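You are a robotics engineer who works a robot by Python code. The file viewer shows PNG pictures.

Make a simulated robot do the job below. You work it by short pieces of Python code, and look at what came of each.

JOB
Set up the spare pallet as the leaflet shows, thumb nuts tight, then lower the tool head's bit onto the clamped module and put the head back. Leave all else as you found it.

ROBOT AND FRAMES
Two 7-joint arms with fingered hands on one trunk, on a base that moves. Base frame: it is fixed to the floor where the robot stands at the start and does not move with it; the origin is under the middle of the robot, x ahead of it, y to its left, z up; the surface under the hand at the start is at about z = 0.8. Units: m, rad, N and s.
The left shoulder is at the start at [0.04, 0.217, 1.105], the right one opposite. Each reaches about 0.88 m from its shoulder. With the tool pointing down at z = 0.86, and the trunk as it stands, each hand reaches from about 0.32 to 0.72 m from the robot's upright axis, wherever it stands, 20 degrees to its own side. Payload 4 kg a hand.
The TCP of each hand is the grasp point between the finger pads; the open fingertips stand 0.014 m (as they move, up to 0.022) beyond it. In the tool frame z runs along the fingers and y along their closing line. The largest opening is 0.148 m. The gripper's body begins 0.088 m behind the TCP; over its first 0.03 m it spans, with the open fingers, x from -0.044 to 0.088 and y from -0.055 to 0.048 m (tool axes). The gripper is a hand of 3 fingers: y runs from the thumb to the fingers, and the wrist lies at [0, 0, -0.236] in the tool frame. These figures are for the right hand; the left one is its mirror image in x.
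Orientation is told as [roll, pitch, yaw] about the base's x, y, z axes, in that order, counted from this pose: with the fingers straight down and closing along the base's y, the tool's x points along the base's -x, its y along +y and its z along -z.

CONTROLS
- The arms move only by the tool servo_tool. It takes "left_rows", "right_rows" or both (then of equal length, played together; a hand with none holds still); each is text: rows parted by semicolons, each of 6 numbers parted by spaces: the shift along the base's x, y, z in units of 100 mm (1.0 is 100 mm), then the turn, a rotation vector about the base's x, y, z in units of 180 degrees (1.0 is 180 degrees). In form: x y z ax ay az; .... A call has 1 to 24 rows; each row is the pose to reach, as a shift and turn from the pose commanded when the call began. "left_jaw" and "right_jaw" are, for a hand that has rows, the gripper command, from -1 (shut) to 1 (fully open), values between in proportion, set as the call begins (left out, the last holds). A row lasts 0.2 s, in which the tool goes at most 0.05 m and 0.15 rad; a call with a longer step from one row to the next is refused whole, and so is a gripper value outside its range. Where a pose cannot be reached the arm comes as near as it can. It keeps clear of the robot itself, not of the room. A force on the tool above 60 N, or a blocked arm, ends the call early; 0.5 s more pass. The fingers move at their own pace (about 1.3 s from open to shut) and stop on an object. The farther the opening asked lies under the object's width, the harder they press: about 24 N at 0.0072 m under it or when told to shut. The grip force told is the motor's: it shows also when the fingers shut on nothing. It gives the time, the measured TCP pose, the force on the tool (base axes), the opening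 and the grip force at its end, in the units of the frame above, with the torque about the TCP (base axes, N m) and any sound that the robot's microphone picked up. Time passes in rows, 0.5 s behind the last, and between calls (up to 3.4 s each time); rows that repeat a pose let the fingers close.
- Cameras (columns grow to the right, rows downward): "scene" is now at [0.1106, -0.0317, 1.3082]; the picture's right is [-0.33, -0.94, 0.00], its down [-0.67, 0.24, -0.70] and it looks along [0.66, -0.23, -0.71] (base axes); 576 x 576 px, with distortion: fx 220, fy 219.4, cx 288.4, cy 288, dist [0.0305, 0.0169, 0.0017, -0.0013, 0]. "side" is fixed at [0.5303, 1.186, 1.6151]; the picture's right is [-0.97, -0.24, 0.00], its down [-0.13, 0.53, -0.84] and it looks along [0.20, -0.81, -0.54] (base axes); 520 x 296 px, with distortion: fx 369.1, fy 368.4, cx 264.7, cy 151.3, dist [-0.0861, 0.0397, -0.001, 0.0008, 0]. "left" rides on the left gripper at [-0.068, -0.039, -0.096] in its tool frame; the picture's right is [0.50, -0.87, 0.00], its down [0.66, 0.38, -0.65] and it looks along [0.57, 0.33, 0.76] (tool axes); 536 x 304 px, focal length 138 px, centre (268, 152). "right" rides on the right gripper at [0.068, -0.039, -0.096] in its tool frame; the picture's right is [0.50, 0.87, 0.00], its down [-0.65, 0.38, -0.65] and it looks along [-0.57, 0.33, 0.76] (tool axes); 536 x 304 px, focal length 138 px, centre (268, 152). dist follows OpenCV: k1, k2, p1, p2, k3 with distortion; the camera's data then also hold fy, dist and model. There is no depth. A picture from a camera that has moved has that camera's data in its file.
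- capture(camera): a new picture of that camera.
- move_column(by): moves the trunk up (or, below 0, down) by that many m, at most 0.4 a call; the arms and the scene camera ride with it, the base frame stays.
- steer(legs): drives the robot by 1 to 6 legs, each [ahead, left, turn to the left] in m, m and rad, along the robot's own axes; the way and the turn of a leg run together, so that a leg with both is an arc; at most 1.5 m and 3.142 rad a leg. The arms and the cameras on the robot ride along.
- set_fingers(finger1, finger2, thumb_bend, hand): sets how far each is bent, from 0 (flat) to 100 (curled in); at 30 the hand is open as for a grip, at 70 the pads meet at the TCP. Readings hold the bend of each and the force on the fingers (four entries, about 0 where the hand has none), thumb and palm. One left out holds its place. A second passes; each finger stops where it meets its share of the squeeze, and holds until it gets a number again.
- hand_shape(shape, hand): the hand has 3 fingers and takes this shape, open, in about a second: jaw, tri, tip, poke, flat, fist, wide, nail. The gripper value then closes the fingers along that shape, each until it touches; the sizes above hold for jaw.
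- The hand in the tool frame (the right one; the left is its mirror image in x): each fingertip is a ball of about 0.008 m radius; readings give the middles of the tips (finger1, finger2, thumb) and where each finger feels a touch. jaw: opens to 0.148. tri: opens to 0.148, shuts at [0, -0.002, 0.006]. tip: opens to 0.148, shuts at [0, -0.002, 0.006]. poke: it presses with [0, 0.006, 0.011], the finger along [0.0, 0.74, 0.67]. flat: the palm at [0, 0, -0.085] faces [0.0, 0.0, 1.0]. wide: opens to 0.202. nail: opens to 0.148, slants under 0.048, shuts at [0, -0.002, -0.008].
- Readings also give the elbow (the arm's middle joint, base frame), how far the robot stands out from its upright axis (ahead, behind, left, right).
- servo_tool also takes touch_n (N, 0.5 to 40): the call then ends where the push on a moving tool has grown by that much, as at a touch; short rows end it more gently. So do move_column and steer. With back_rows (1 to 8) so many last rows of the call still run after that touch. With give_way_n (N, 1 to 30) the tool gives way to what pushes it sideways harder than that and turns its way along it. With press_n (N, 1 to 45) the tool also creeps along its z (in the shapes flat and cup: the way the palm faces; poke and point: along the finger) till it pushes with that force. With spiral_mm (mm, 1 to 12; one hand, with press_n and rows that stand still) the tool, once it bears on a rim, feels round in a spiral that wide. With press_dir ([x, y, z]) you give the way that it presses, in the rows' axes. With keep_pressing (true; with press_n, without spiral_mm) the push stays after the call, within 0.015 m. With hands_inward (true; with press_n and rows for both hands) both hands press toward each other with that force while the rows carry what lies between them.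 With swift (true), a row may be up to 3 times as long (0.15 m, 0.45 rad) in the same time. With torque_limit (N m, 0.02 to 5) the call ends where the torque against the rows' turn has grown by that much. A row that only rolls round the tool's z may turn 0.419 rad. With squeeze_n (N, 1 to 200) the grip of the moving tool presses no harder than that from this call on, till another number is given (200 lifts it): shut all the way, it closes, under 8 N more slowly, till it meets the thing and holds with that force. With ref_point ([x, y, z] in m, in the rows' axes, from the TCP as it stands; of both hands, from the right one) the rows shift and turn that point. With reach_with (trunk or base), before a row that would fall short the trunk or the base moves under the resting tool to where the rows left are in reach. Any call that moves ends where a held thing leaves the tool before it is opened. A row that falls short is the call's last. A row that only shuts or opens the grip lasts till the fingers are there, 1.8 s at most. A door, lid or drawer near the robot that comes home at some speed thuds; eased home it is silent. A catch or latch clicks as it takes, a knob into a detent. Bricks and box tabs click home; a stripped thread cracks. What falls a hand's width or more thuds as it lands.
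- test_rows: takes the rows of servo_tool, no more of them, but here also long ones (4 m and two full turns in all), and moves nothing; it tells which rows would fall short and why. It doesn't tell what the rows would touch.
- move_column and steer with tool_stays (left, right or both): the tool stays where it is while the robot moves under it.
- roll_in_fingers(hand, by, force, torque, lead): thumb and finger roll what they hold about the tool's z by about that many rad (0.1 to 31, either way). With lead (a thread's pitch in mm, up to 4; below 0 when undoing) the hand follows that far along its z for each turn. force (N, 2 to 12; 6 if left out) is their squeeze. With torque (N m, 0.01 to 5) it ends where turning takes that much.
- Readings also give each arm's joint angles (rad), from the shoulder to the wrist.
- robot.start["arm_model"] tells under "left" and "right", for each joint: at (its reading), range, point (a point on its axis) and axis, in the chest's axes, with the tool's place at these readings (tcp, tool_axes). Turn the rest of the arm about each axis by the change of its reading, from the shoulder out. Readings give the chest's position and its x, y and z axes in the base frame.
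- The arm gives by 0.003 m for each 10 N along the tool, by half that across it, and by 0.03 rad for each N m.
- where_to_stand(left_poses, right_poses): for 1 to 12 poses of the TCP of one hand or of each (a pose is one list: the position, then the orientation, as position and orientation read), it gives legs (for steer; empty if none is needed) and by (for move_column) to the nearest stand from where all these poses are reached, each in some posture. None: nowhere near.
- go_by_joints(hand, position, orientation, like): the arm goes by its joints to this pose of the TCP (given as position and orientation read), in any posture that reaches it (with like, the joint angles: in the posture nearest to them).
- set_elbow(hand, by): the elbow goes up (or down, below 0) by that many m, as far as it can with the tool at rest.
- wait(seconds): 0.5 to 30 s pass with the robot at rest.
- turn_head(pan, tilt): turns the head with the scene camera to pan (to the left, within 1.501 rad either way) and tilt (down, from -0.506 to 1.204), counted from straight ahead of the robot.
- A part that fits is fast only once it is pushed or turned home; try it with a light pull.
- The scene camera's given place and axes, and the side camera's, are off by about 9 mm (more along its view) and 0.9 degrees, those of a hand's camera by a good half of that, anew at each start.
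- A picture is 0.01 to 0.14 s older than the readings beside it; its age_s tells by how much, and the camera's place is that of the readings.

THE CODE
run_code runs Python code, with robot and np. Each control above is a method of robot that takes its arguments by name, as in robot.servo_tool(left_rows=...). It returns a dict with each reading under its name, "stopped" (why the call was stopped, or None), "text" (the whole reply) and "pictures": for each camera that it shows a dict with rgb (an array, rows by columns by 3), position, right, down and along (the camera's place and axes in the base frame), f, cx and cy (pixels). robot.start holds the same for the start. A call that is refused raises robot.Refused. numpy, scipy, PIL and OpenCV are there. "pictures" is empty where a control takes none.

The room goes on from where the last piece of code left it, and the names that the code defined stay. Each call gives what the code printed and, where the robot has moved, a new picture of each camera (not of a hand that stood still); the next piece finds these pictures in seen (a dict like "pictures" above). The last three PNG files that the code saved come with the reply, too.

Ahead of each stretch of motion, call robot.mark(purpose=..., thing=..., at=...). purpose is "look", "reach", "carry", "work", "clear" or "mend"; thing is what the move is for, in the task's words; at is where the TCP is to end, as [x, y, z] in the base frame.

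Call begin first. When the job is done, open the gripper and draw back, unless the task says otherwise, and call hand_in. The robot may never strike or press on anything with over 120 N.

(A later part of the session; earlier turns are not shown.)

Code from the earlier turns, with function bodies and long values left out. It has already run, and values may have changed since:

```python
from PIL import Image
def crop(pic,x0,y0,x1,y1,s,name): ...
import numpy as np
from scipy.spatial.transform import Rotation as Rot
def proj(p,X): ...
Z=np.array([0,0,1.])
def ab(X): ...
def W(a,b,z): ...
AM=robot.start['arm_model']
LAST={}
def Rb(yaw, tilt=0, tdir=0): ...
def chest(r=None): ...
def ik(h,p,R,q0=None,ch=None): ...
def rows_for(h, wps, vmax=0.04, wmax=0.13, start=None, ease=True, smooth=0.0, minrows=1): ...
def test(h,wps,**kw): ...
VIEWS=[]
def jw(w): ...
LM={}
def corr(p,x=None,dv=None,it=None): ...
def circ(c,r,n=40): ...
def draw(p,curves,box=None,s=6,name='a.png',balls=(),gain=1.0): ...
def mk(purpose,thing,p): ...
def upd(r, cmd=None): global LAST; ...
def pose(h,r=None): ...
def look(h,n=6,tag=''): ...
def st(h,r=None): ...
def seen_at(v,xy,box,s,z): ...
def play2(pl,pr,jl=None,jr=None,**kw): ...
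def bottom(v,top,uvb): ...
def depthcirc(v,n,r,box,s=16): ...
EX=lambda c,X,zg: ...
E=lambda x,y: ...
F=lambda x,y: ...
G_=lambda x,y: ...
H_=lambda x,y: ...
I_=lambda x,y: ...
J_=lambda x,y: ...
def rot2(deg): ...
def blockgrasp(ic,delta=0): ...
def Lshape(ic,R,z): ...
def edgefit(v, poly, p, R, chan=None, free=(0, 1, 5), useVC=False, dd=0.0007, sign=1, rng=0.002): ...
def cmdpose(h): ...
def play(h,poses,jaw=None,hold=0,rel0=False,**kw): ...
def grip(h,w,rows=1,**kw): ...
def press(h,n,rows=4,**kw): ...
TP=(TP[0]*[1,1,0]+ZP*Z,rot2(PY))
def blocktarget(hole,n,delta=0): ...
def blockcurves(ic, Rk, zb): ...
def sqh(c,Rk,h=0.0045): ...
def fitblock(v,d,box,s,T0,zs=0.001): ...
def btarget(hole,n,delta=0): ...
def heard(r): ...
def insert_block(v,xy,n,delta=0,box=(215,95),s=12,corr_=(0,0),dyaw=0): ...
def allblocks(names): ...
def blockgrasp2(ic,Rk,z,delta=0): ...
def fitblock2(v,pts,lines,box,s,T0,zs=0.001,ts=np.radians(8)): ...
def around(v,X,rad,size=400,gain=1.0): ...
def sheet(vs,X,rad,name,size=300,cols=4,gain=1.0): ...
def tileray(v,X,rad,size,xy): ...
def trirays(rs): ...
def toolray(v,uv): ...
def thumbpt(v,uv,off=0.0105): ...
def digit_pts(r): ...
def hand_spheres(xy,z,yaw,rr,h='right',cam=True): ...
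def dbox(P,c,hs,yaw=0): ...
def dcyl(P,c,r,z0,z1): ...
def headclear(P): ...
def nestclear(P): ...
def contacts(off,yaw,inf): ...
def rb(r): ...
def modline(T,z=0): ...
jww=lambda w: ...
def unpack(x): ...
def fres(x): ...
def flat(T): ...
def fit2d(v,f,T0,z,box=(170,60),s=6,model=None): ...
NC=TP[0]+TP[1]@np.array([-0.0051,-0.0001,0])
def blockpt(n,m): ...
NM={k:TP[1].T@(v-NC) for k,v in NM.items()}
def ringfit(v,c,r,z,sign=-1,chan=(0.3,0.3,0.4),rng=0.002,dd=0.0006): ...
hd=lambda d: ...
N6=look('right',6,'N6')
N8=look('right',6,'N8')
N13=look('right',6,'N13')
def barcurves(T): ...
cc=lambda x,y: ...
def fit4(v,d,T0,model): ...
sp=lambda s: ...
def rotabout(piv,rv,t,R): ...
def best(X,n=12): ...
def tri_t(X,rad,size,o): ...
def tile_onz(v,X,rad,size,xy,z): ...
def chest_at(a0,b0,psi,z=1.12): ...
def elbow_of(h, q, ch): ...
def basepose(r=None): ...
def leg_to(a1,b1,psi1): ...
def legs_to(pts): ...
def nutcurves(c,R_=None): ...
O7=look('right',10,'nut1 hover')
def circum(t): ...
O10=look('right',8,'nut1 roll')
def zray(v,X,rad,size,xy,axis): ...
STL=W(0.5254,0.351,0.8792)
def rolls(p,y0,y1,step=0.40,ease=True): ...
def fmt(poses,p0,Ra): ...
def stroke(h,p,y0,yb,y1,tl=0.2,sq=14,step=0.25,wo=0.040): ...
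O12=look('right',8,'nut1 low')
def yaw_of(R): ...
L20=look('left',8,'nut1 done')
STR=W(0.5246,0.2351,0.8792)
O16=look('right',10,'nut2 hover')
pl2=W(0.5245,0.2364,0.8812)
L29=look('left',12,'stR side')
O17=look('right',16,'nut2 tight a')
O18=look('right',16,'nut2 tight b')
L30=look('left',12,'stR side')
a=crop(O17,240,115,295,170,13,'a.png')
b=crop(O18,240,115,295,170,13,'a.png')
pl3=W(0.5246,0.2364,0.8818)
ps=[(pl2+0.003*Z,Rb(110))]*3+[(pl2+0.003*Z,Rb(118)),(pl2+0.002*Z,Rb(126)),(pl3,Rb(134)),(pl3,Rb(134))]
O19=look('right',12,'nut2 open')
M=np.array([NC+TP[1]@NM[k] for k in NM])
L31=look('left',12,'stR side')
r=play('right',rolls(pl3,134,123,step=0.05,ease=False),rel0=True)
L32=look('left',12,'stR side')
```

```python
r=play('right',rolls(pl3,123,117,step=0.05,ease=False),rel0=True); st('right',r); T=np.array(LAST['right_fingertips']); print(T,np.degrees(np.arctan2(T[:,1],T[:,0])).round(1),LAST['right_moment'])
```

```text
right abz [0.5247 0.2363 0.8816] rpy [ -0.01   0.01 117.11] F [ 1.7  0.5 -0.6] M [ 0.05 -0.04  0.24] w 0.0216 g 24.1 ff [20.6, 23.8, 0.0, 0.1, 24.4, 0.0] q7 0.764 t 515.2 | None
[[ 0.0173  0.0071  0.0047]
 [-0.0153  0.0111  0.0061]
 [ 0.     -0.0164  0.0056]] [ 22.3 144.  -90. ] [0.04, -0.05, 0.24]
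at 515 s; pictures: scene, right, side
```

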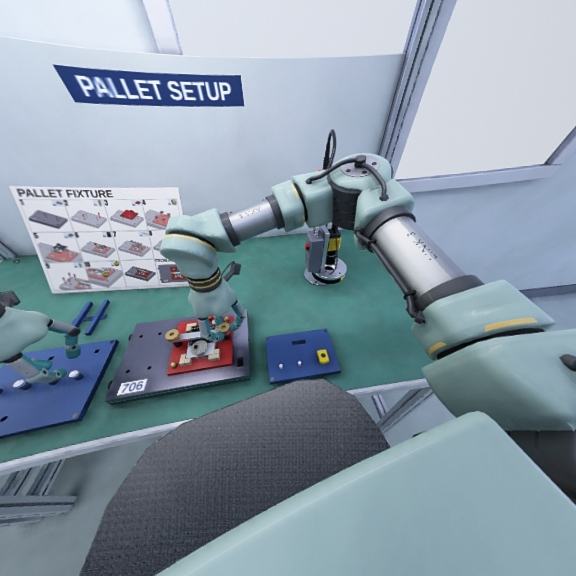

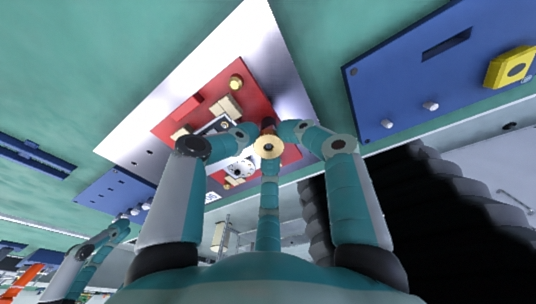

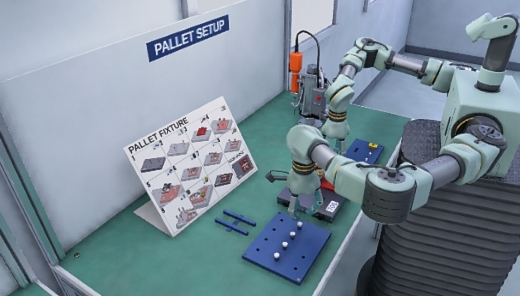

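```python
def tipang(h='right'):
    T=np.array(LAST[h+'_fingertips']); return np.degrees(np.arctan2(T[:,1],T[:,0])).round(1),np.hypot(T[:,0],T[:,1]).round(4),T[:,2]
r=play('right',rolls(pl3,117,103,step=0.05,ease=False),torque_limit=0.14,rel0=True); st('right',r); print(tipang(),LAST['right_moment'])
L33=look('left',12,'stR side'); sheet([('L32',L32),('L33',L33)],STR+0.0*Z,0.02,'c.png',size=600,cols=2,gain=1.3)
```

```text
right abz [0.5316 0.2325 0.8809] rpy [ -0.29   0.13 110.1 ] F [12.7 -4.2  0.5] M [ 0.04 -0.01  0.  ] w 0.0188 g 24.4 ff [19.2, 23.0, 0.1, 0.0, 21.9, 0.1] q7 0.873 t 516.5 | stopped in row 4 (right hand): the torque grew by the amount asked; the commanded pose is now the measured one
  >> stopped in row 4 (right hand): the torque grew by the amount asked; the commanded pose is now the measured one
(array([  52.7, -129.8,  -89.3]), array([0.0147, 0.0165, 0.0084]), array([ 0.0035, -0.0031,  0.0019])) [0.04, -0.02, 0.0]
at 517 s; pictures: scene, right, side, c.png
```

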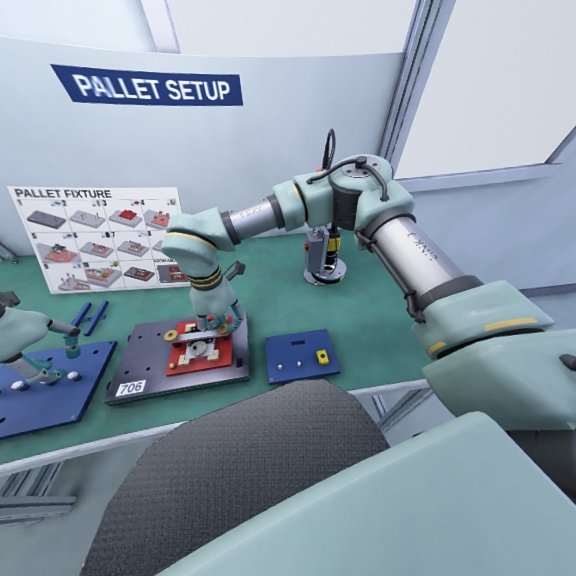

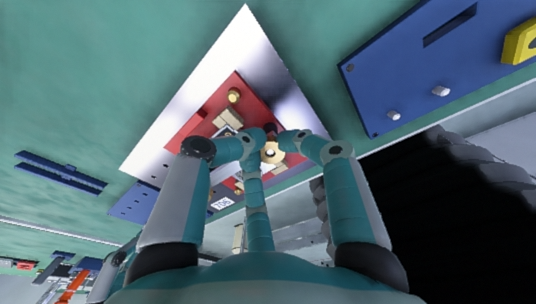

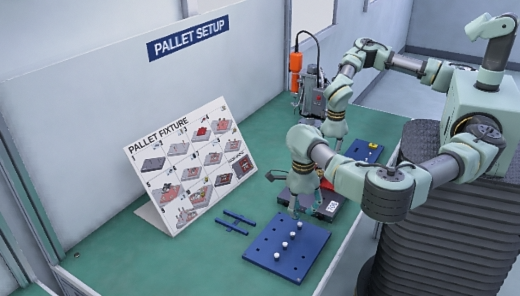

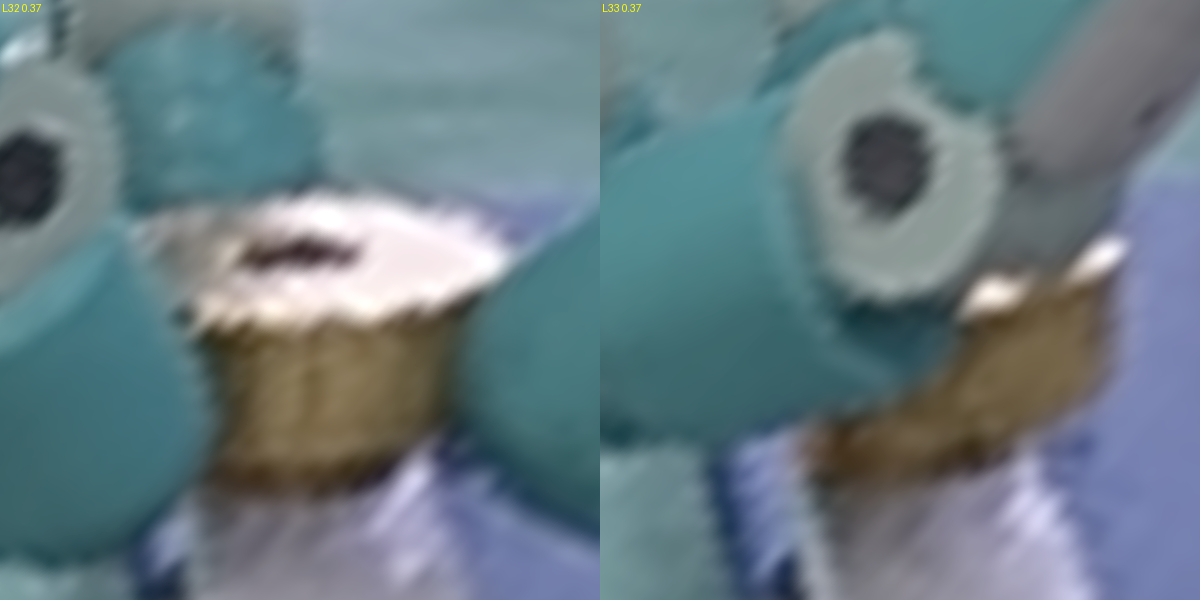

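```python
L34=look('left',12,'p1 hover'); crop(L34,0,0,536,304,2,'a.png')
p1=LM['p1']; print(ab(p1))
vs=[(i,v) for i,v in enumerate(VIEWS) if np.linalg.norm(v['position']-p1)<0.33]
print([(i,v['hand'],v['tag'],round(np.linalg.norm(v['position']-p1),2)) for i,v in vs])
sheet([('L34',L34),('O10',O10),('O7',O7),('O12',O12),('O19',O19),('O16',O16)],p1-0.01*Z,0.03,'b.png',size=450,cols=3,gain=1.2)
tg=LM['tag']; sheet([('O16',O16),('O19',O19),('O18',O18),('N6',N6),('N13',N13),('N8',N8)],tg-0.005*Z,0.03,'c.png',size=450,cols=3,gain=1.2)
```

```text
[0.4946 0.5584 0.8368]
[(4, 'left', 'leaf1', np.float64(0.28)), (5, 'left', 'leaf2', np.float64(0.26)), (6, 'left', 'dowel hover', np.float64(0.15)), (7, 'left', 'dowel pre', np.float64(0.11)), (8, 'left', 'dowel gripped', np.float64(0.11)), (9, 'left', 'D1 hover', np.float64(0.28)), (10, 'left', 'D1 touch', np.float64(0.26)), (11, 'left', 'D1 pressed', np.float64(0.25)), (12, 'left', 'D1 done', np.float64(0.27)), (13, 'left', 'dowel2 pre', np.float64(0.15)), (17, 'left', 'k1 hover', np.float64(0.19)), (40, 'left', 'k1 pre', np.float64(0.17)), (41, 'left', 'k1 gripped', np.float64(0.16)), (42, 'left', 'k1 gripped', np.float64(0.16)), (43, 'left', 'BL hover', np.float64(0.26)), (44, 'left', 'K5', np.float64(0.26)), (45, 'left', 'K6', np.float64(0.24)), (46, 'left', 'K7', np.float64(0.24)), (47, 'left', 'K8', np.float64(0.24)), (48, 'left', 'K9', np.float64(0.25)), (49, 'left', 'B2', np.float64(0.16)), (50, 'left', 'B3', np.float64(0.15)), (51, 'left', 'B3', np.float64(0.15)), (55, 'left', 'B7', np.float64(0.16)), (56, 'left', 'B8', np.float64(0.15)), (60, 'left', 'B12', np.float64(0.16)), (61, 'left', 'B13', np.float64(0.15)), (62, 'left', 'B14', np.float64(0.23)), (63, 'left', 'B15', np.float64(0.21)), (64, 'left', 'B16', np.float64(0.24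)), (69, 'left', 'L1', np.float64(0.2)), (75, 'left', 'L2', np.float64(0.2)), (81, 'left', 'L3', np.float64(0.21)), (85, 'right', 'N4', np.float64(0.31)), (95, 'left', 'L4', np.float64(0.2)), (100, 'left', 'L5', np.float64(0.2)), (105, 'left', 'L6', np.float64(0.2)), (110, 'left', 'L7', np.float64(0.2)), (113, 'left', 'L8', np.float64(0.16)), (115, 'left', 'stud side', np.float64(0.16)), (116, 'right', 'nut1 on', np.float64(0.32)), (117, 'left', 'stud side', np.float64(0.16)), (118, 'right', 'nut1 roll', np.float64(0.32)), (119, 'left', 'stud side', np.float64(0.16)), (120, 'right', 'nut1 roll', np.float64(0.26)), (121, 'left', 'stud side', np.float64(0.16)), (122, 'right', 'nut1 back', np.float64(0.22)), (123, 'left', 'stud side', np.float64(0.16)), (124, 'left', 'stud side', np.float64(0.16)), (125, 'left', 'stud side', np.float64(0.16)), (126, 'right', 'nut1 low', np.float64(0.32)), (127, 'left', 'stud side', np.float64(0.16)), (128, 'left', 'stud side', np.float64(0.16)), (129, 'left', 'stud side', np.float64(0.16)), (130, 'right', 'nut1 low', np.float64(0.32)), (131, 'left', 'stud side', np.float64(0.16)), (132, 'left', 'nut1 done', np.float64(0.16)), (136, 'left', 'stR side', np.float64(0.16)), (137, 'left', 'stR side', np.float64(0.16)), (138, 'left', 'stR side', np.float64(0.16)), (139, 'left', 'stR side', np.float64(0.16)), (140, 'left', 'stR side', np.float64(0.16)), (141, 'left', 'stR side', np.float64(0.16)), (142, 'left', 'stR side', np.float64(0.16)), (143, 'left', 'stR side', np.float64(0.16)), (144, 'left', 'stR side', np.float64(0.16)), (145, 'left', 'stR side', np.float64(0.16)), (146, 'left', 'stR side', np.float64(0.16)), (147, 'left', 'stR side', np.float64(0.16)), (150, 'left', 'stR side', np.float64(0.16)), (152, 'left', 'stR side', np.float64(0.16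)), (153, 'left', 'stR side', np.float64(0.16)), (154, 'left', 'stR side', np.float64(0.17)), (155, 'left', 'p1 hover', np.float64(0.17))]
at 517 s; pictures: a.png, b.png, c.png
```

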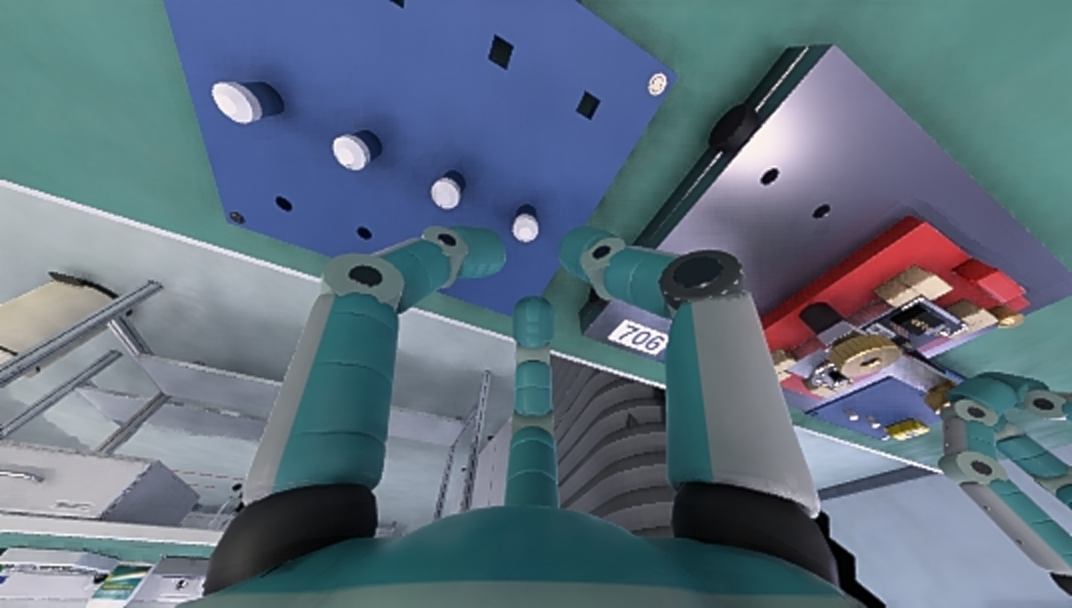

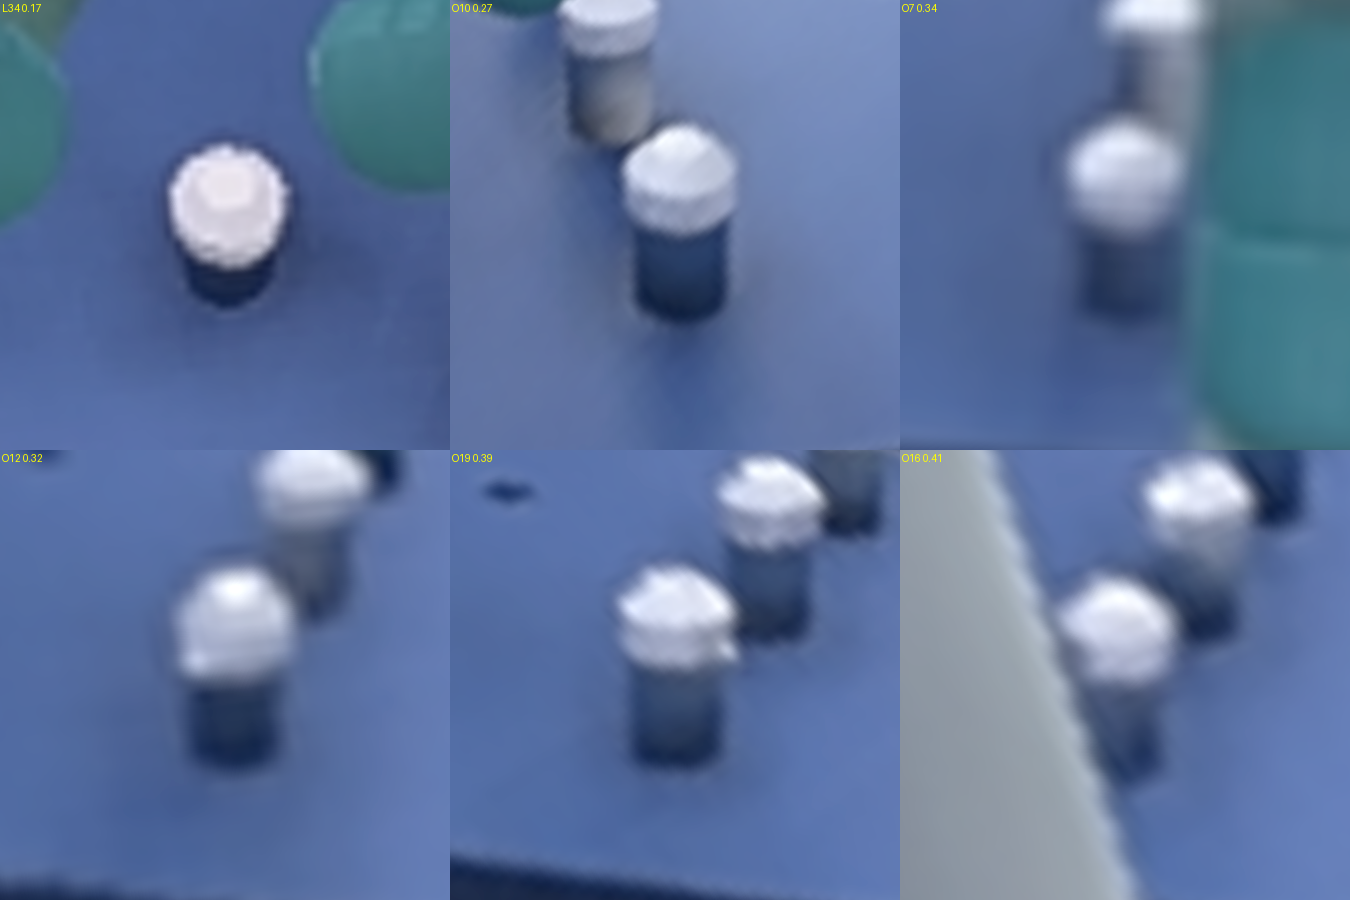

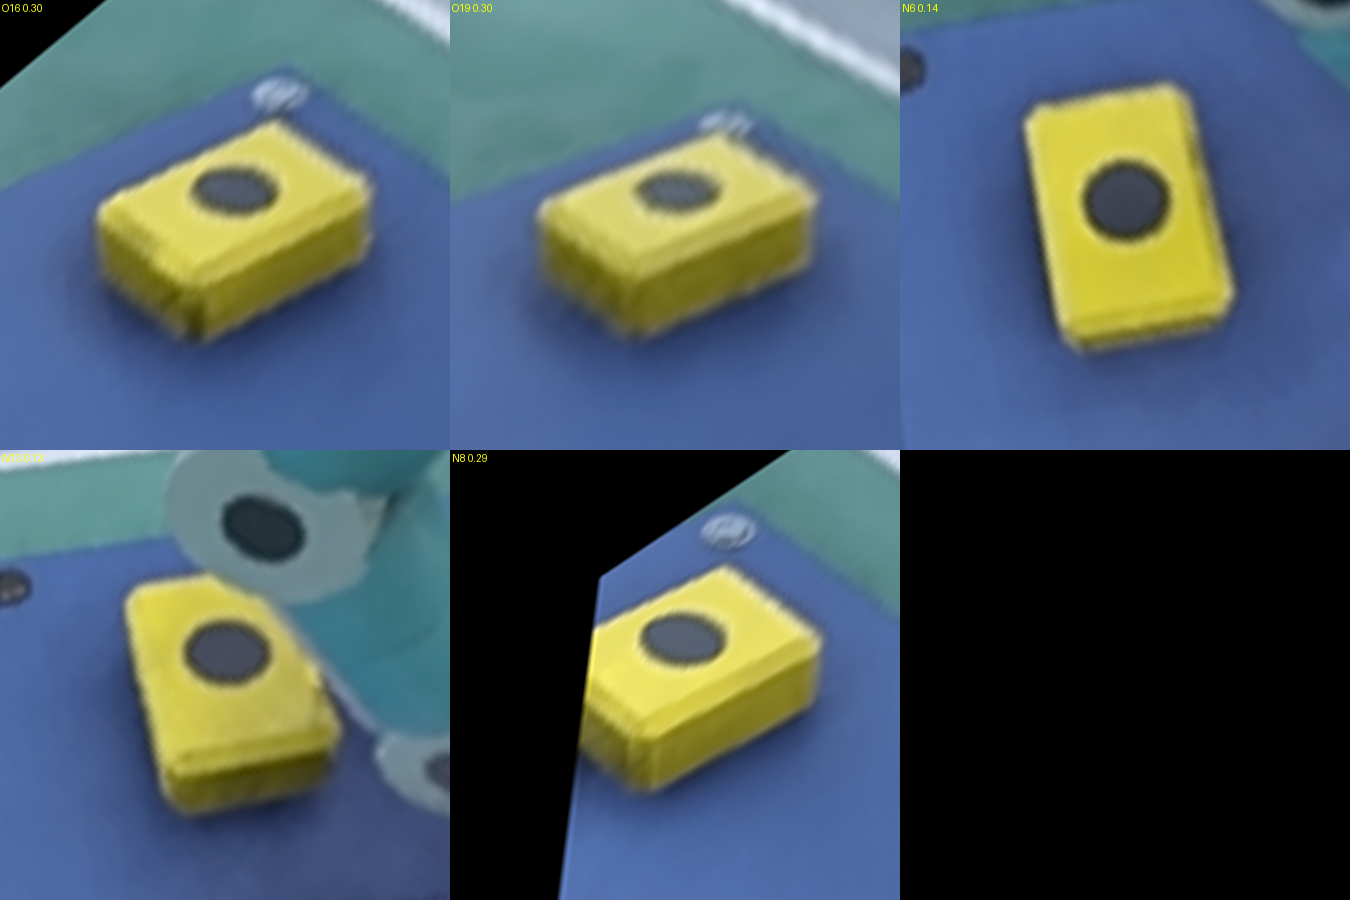

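```python
for i in range(6,14): print(i,VIEWS[i]['tag'],ab(VIEWS[i]['position']))
print([k for k in LM if k[0] in 'dD'],[ab(LM[k]) for k in LM if k[0] in 'dD'])
crop(VIEWS[8],230,100,310,170,10,'a.png'); crop(VIEWS[4],0,0,536,304,2,'b.png'); crop(VIEWS[5],0,0,536,304,2,'c.png')
Xp=p1-0.01*Z
for n,xy in [('apex',(232,128)),('rim top near',(230,203)),('rim bottom near',(230,230)),('foot near',(230,320))]:
    ax=p1+(0 if n=='apex' else 0.0075 if 'rim' in n else 0.006)*np.r_[(O10['position']-p1)[:2]/np.linalg.norm((O10['position']-p1)[:2]),0]
    print(n,ab(zray(O10,Xp,0.03,450,xy,ax)))
```

```text
6 dowel hover [0.5099 0.5975 0.9806]
7 dowel pre [0.5051 0.6135 0.9264]
8 dowel gripped [0.5049 0.6133 0.9264]
9 D1 hover [0.5445 0.3299 0.9832]
10 D1 touch [0.5434 0.3303 0.9442]
11 D1 pressed [0.5434 0.3301 0.9393]
12 D1 done [0.5436 0.3307 0.9798]
13 dowel2 pre [0.5062 0.6589 0.9459]
['D1', 'D2', 'Dq1', 'Dq2', 'Dq3', 'Dq4'] [array([0.4687, 0.3501, 0.828 ]), array([0.5775, 0.2375, 0.828 ]), array([0.4677, 0.199 , 0.828 ]), array([0.4677, 0.2131, 0.828 ]), array([0.4456, 0.2132, 0.828 ]), array([0.4462, 0.1989, 0.828 ])]
apex [0.4956 0.5581 0.842 ]
rim top near [0.4935 0.5509 0.8354]
rim bottom near [0.4935 0.5509 0.8312]
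foot near [0.4939 0.5524 0.8154]
at 517 s; pictures: a.png, b.png, c.png
```

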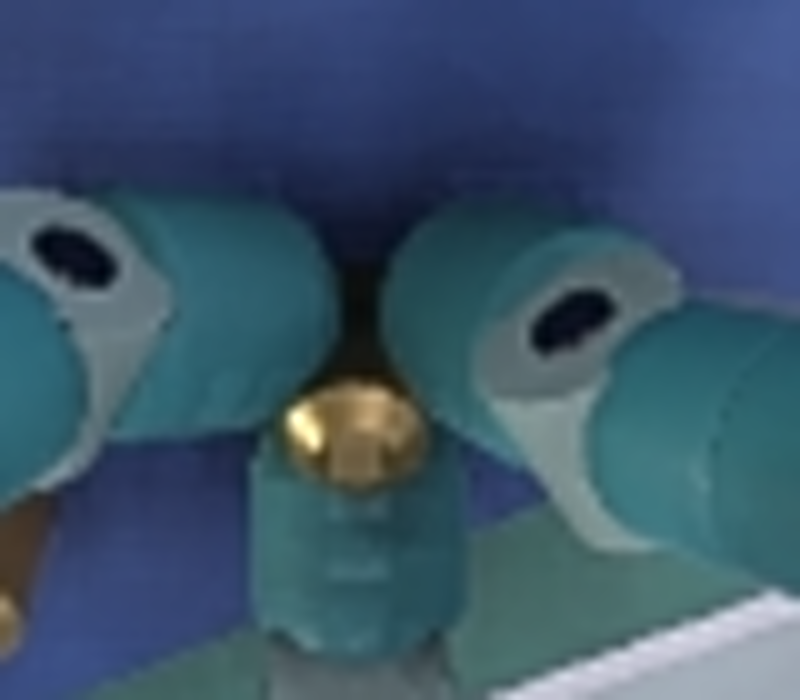

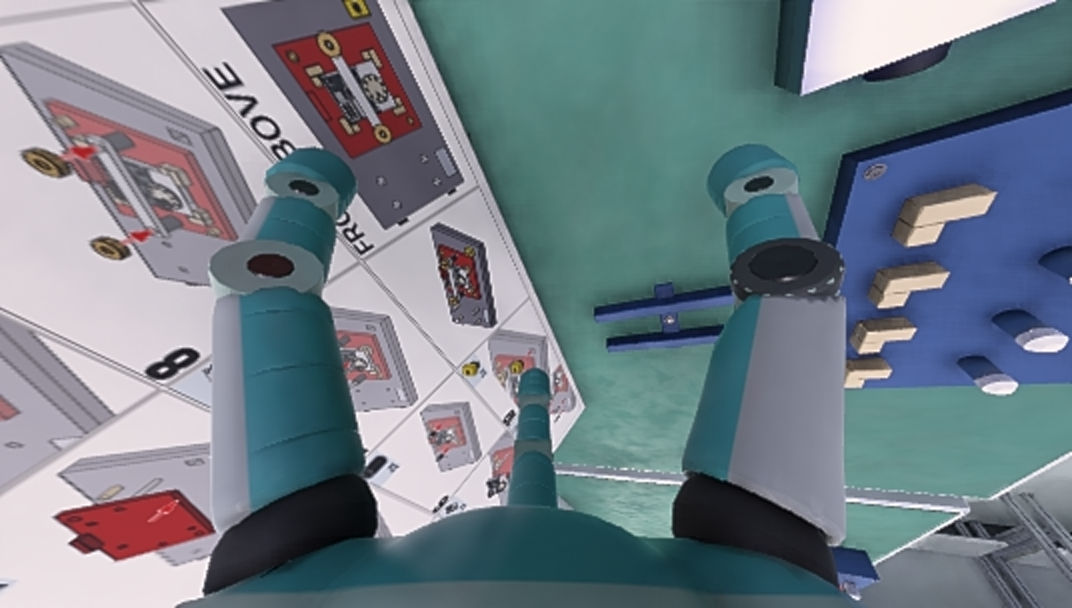

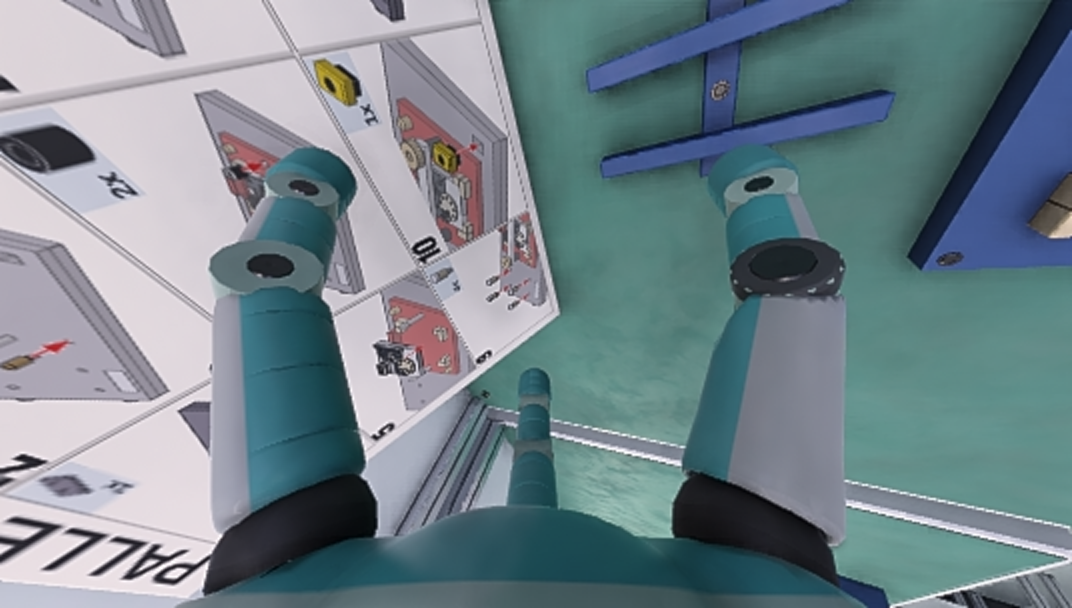

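```python
crop(L34,200,60,300,130,11,'a.png')
q=corr(L34,None,np.zeros(6))
for k in ['p1','p2','p3','p4']: print(k,ab(LM[k]),(proj(q,LM[k])[0]).round(1))
tg=LM['tag']
Pr,Rr=pose('right')
wr=[(W(0.527,0.235,0.91),Rb(110)),(W(0.48,0.12,0.915),Rb(108)),(W(0.4408,0.0072,0.875),Rb(105)),(W(0.4408,0.0072,0.829),Rb(105))]
t=test('right',wr)
q_,e,er=ik('right',wr[-1][0],wr[-1][1]); print(q_.round(2),e,er,[ab(j) for j in elbow_of('right',q_,chest())], AM['right']['range'])
crop(L34,90,20,280,140,6,'b.png');
```

```text
p1 [0.4946 0.5584 0.8368] [262.6 115.5]
p2 [0.4952 0.6047 0.8367] [222.1  97.8]
p3 [0.4957 0.6517 0.8365] [173.   76.6]
p4 [0.496  0.698  0.8369] [113.6  51.3]
10 every row is in reach
right fingertips at the last pose, as now bent (base frame): [[0.408, -0.122, 0.827], [0.432, -0.103, 0.833], [0.429, -0.114, 0.828]]
[ 1.69  0.8  -1.94  2.46 -2.21  1.59  1.11] 4.418891792562935e-06 3.492732148133527e-05 [array([0.1603, 0.0012, 1.1151]), array([ 0.1723, -0.0679,  1.1151]), array([ 0.2606, -0.1322,  1.124 ]), array([ 0.4841, -0.2594,  1.1362]), array([ 0.4898, -0.1695,  1.1099]), array([0.4408, 0.0072, 1.0646]), array([0.4408, 0.0072, 1.0096])] [[-1.15192, 2.96706], [-0.40143, 2.56563], [-2.56563, 2.56563], [0.03491, 2.51327], [-2.86234, 2.86234], [-2.86234, 2.86234], [-3.00197, 3.00197]]
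at 517 s; pictures: scene, side, a.png, b.png
```

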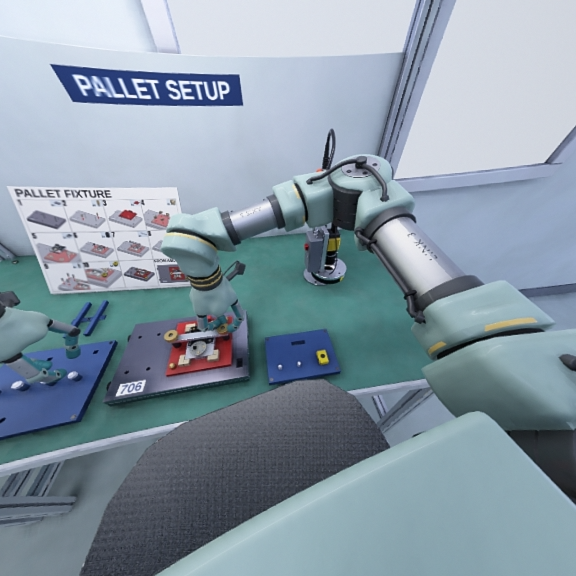

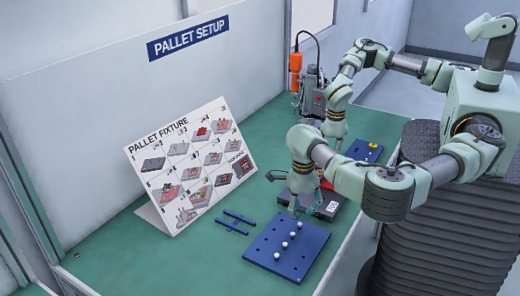

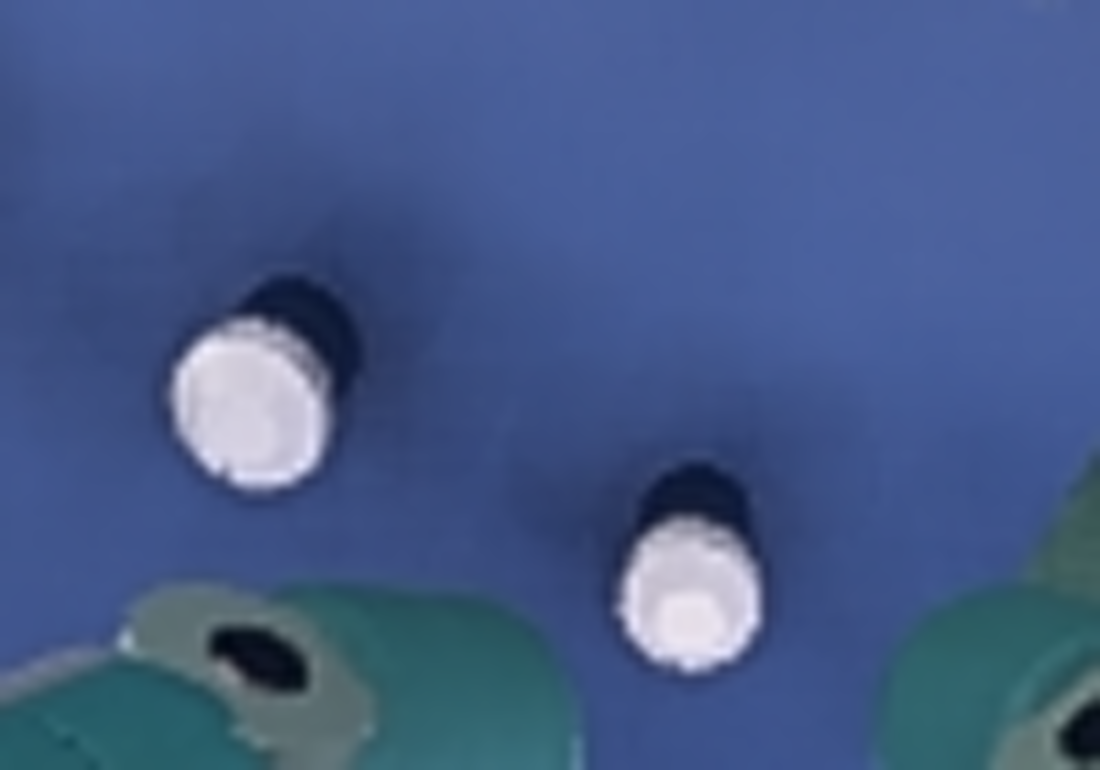

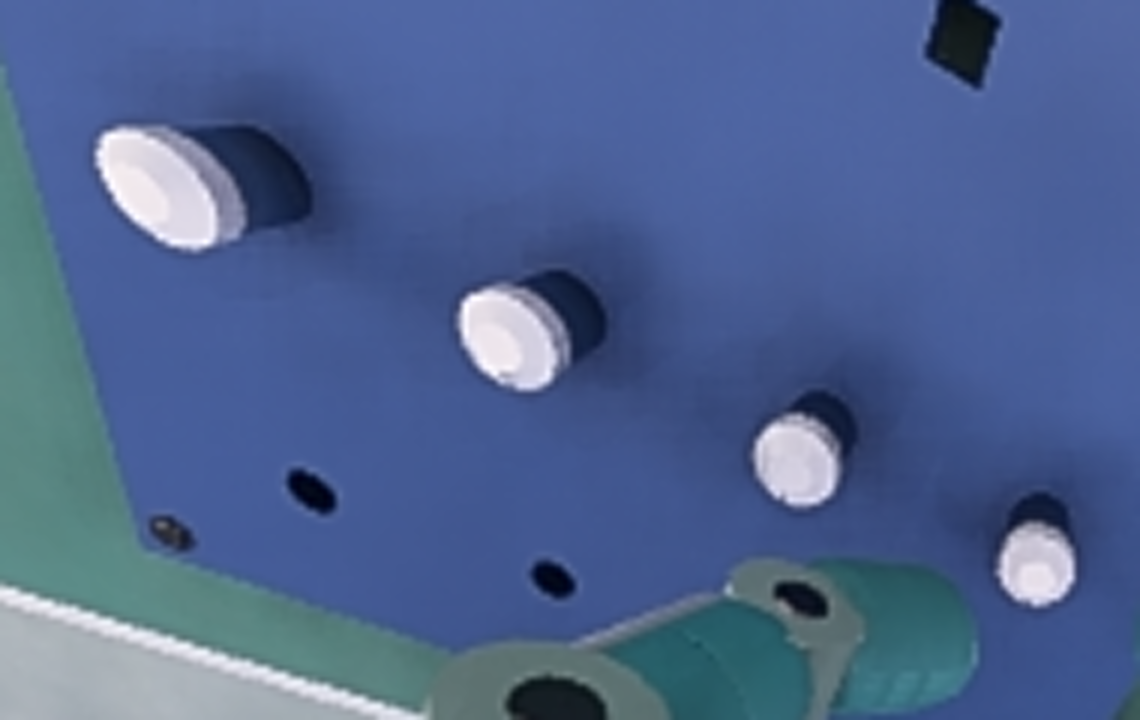

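```python
PN=[seen_at(L34,(688,620),(200,60),11,0.839)]+[seen_at(L34,xy,(90,20),6,0.839) for xy in [(790,470),(503,350),(148,200)]]
print([ab(p_) for p_ in PN])
print('HBL',ab(seen_at(L34,(769,176),(0,0),2,0.828)),'HBR',ab(seen_at(L34,(821,211),(0,0),2,0.828)))
PN=[W(0.4947,0.5583,0.839),W(0.4953,0.6047,0.839),W(0.4958,0.6515,0.839),W(0.4962,0.698,0.839)] if max(np.linalg.norm((a-LM['p%d'%(i+1)])[:2]) for i,a in enumerate(PN))<0.0012 else PN
R0=Rb(0); GC=np.array([0.0005,-0.0005,0])
g1=PN[0]-R0@GC; g1[2]=0.8325
mk('reach','pin',g1)
pL=[pose('left')]*2+rows_for('left',[(g1+0.03*Z,Rb(4)),(g1+0.02*Z,R0),(g1,R0)],vmax=0.02,wmax=0.14,smooth=0.6)
c0=W(0.5246,0.2364,0.8815)
pR=[pose('right'),(c0+0.001*Z,Rb(110))]+rows_for('right',[(c0+0.03*Z,Rb(110)),(W(0.48,0.12,0.915),Rb(108)),(W(0.4408,0.0072,0.872),Rb(105))],start=(c0+0.001*Z,Rb(110)),vmax=0.04,smooth=0.8)
print(len(pL),len(pR))
r=play2(pL,pR,jl=None,jr=jw(0.052)); st('left',r); st('right')
Q1=look('left',8,'p1 pre'); T1=look('right',12,'tag hover')
crop(Q1,230,100,310,170,13,'a.png'); crop(T1,215,70,325,170,10,'b.png'); print((proj(corr(Q1,None,np.zeros(6)),PN[0])-[230,100]+.5)*13)
```

```text
[array([0.495, 0.559, 0.839]), array([0.4959, 0.6052, 0.839 ]), array([0.4957, 0.6502, 0.839 ]), array([0.4958, 0.6961, 0.839 ])]
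HBL [0.5733 0.4531 0.828 ] HBR [0.5729 0.4087 0.828 ]
14 11
Traceback (most recent call last):
  File "code198", line 12, in <module>
    r=play2(pL,pR,jl=None,jr=jw(0.052)); st('left',r); st('right')
  File "code33", line 8, in play2
    r=robot.servo_tool(**args,**kw); sl,sr=pl[i:i+24][-1],pr[i:i+24][-1]; i+=24
Refused: row 2 steps farther than a row can; nothing moved
at 517 s; pictures: scene, side
```

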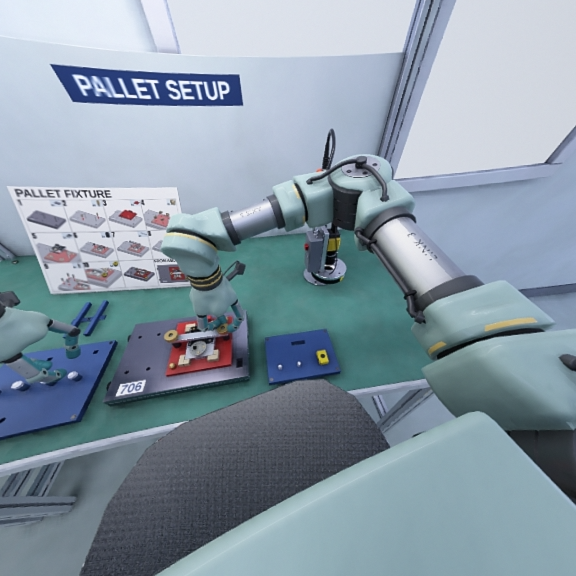

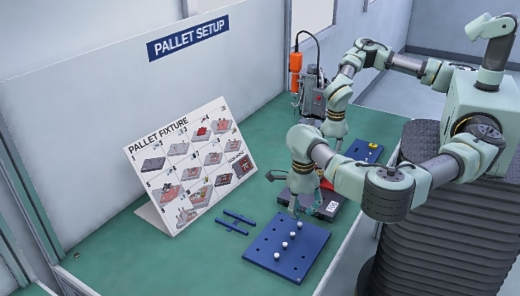

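```python
print(R0)
import types
used=set()
def names(co):
    s=set(co.co_names)
    for c in co.co_consts:
        if isinstance(c,types.CodeType): s|=names(c)
    return s
for k,f in list(globals().items()):
    if isinstance(f,types.FunctionType) and f.__code__.co_filename.startswith('code'):
        used|={n for n in names(f.__code__) if n in globals() and not isinstance(globals()[n],(types.FunctionType,types.ModuleType,type))}
print(sorted(used))
```

```text
[[-0.95881973  0.28401534  0.        ]
 [ 0.28401534  0.95881973  0.        ]
 [ 0.          0.         -1.        ]]
['AM', 'BAR', 'BM', 'CAL', 'CAMT', 'DARK', 'EST', 'HLm', 'HOLE', 'HWm', 'INTR', 'LAST', 'LBL', 'LEX', 'LM', 'LN', 'LOG', 'LUP', 'MM', 'NC', 'OBS', 'OFF0', 'PM', 'PY', 'R0', 'ROT', 'T', 'TY', 'Tn', 'U', 'V', 'VC', 'VIEWS', 'XL', 'Xm', 'Z', 'ZG', 'ZP', 'ZT', 'cand', 'f3b', 'f6', 'mask', 'modpoly', 'q3', 'q6', 'robot', 'th', 'wt', 'x']
at 517 s; pictures: none, as the robot has not moved
```

```python
R0=np.diag([-1.,1.,-1.]); RP=Rb(0); print(yaw_of(RP), Rot.from_matrix(Rb(110)@pose('right')[1].T).magnitude())
PN=[W(0.4949,0.5587,0.839),W(0.4955,0.605,0.839),W(0.4958,0.6513,0.839),W(0.4961,0.6975,0.839)]
g1=PN[0]-RP@GC; g1[2]=0.8325
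mk('reach','pin',g1)
pL=[pose('left')]*2+rows_for('left',[(g1+0.03*Z,Rb(4)),(g1+0.02*Z,RP),(g1,RP)],vmax=0.02,wmax=0.14,smooth=0.6)
pR=[pose('right'),(c0+0.001*Z,Rb(110))]+rows_for('right',[(c0+0.03*Z,Rb(110)),(W(0.48,0.12,0.915),Rb(108)),(W(0.4408,0.0072,0.872),Rb(105))],start=(c0+0.001*Z,Rb(110)),vmax=0.04,smooth=0.8)
print(len(pL),len(pR))
r=play2(pL,pR,jl=None,jr=jw(0.052)); st('left',r); st('right')
Q1=look('left',8,'p1 pre'); TG1=look('right',12,'tag hover')
crop(Q1,230,100,310,170,13,'a.png'); crop(TG1,215,70,325,170,10,'b.png'); print((proj(corr(Q1,None,np.zeros(6)),PN[0])-[230,100]+.5)*13)
```

```text
0.0 0.005811254851342903
11 11
left abz [0.4931 0.5604 0.8336] rpy [-0.16 -0.16  0.33] F [-0.   0.7  0.8] M [-0.02  0.01 -0.02] w 0.0279 g 0.1 ff [0.0, 0.0, 0.0, 0.0, 0.1, 0.0] q7 -1.436 t 520.6 | None
right abz [0.4335 0.0121 0.873 ] rpy [  0.14  -0.36 105.39] F [0.1 0.1 0.2] M [-0.    0.01  0.01] w 0.0522 g 0.0 ff [0.1, 0.0, 0.1, 0.1, 0.1, 0.0] q7 1.1 t 520.6 | None
[[475.8887761  569.93869059]]
at 521 s; pictures: scene, right, left, side, a.png, b.png
```

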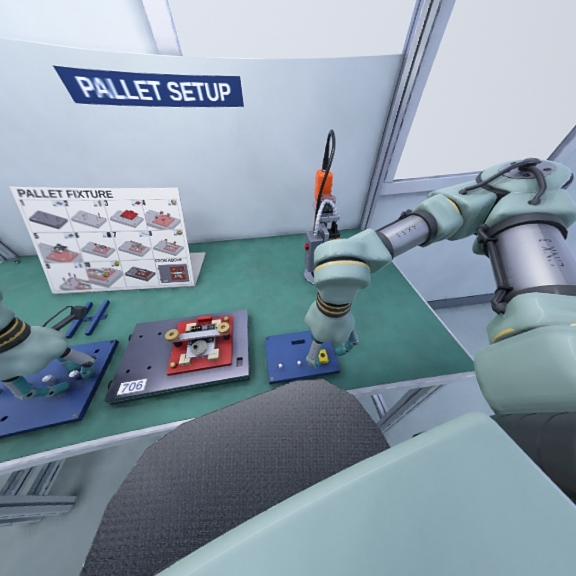

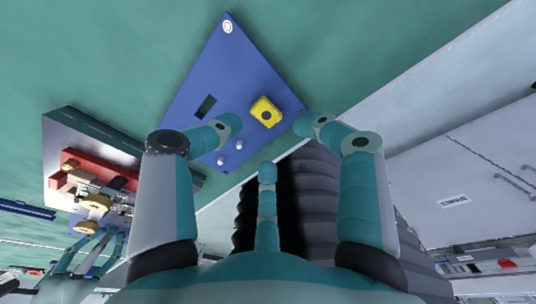

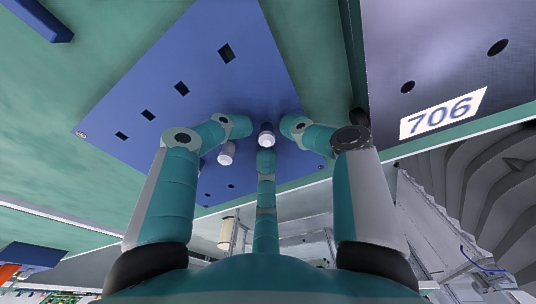

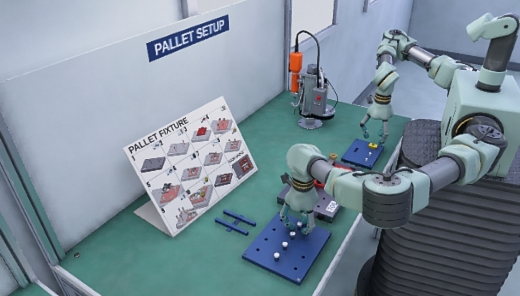

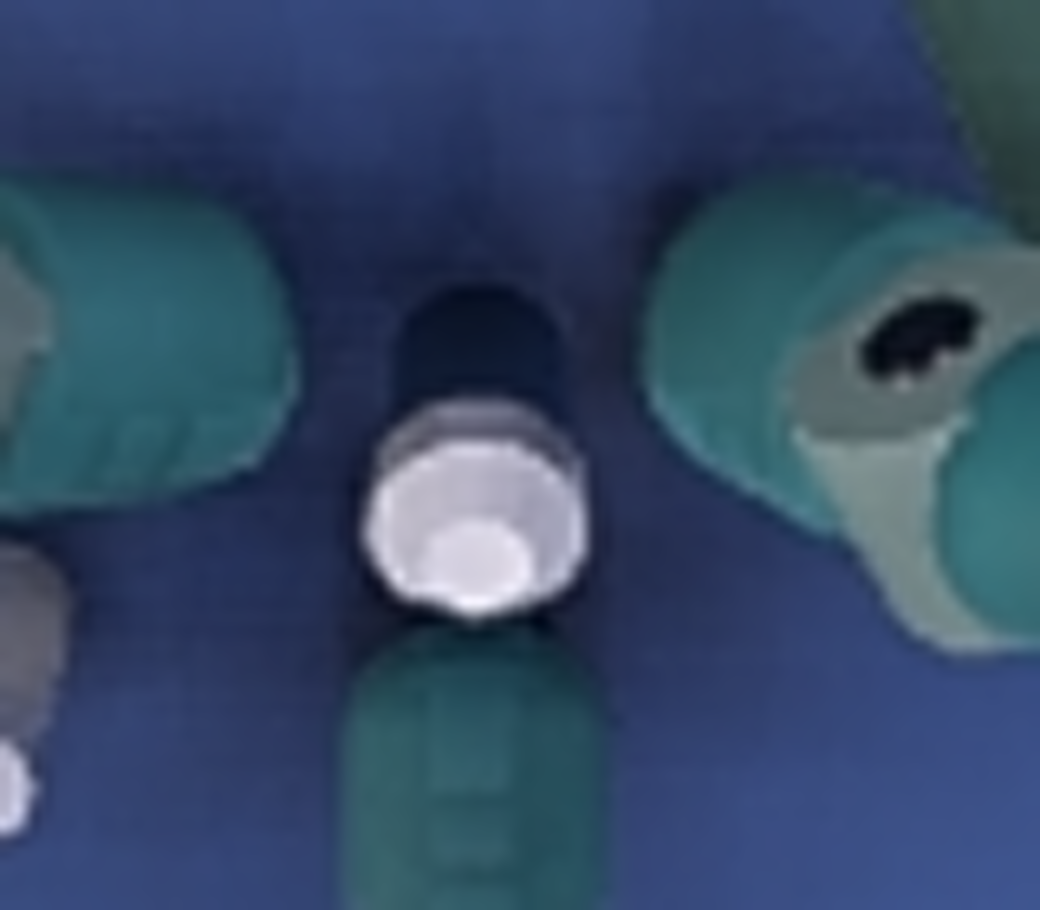

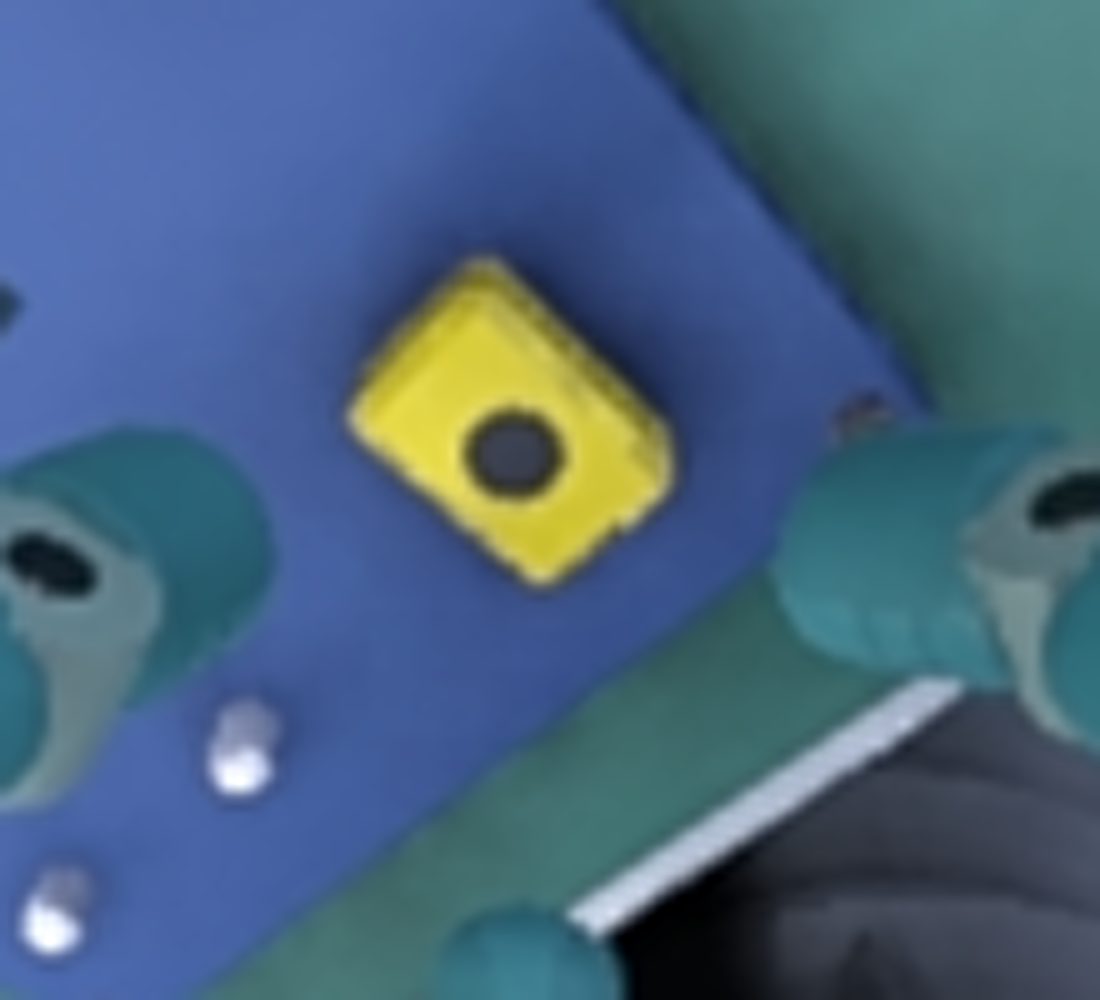

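```python
pp=seen_at(Q1,(478,563),(230,100),13,0.839); print(ab(pp))
g1=pp-RP@GC; g1[2]=0.8325
r=play('left',[(g1,RP)]*4,jaw=jw(0.005),squeeze_n=14,rel0=True); st('left'); print(tipang('left'))
Q2=look('left',8,'p1 grip')
a=crop(Q2,240,110,295,165,13,'a.png')
```

```text
[0.4953 0.5583 0.839 ]
left abz [0.4954 0.5592 0.8323] rpy [-0.06 -0.06 -0.06] F [-0.2 -0.1 -0.9] M [ 0.    0.   -0.01] w 0.0119 g 9.4 ff [7.6, 7.2, 0.0, 0.0, 7.7, 0.0] q7 -1.442 t 521.6 | None
(array([147.3,  26.1, -90. ]), array([0.0133, 0.01  , 0.0123]), array([0.0051, 0.0039, 0.0053]))
at 522 s; pictures: scene, left, side, a.png
```

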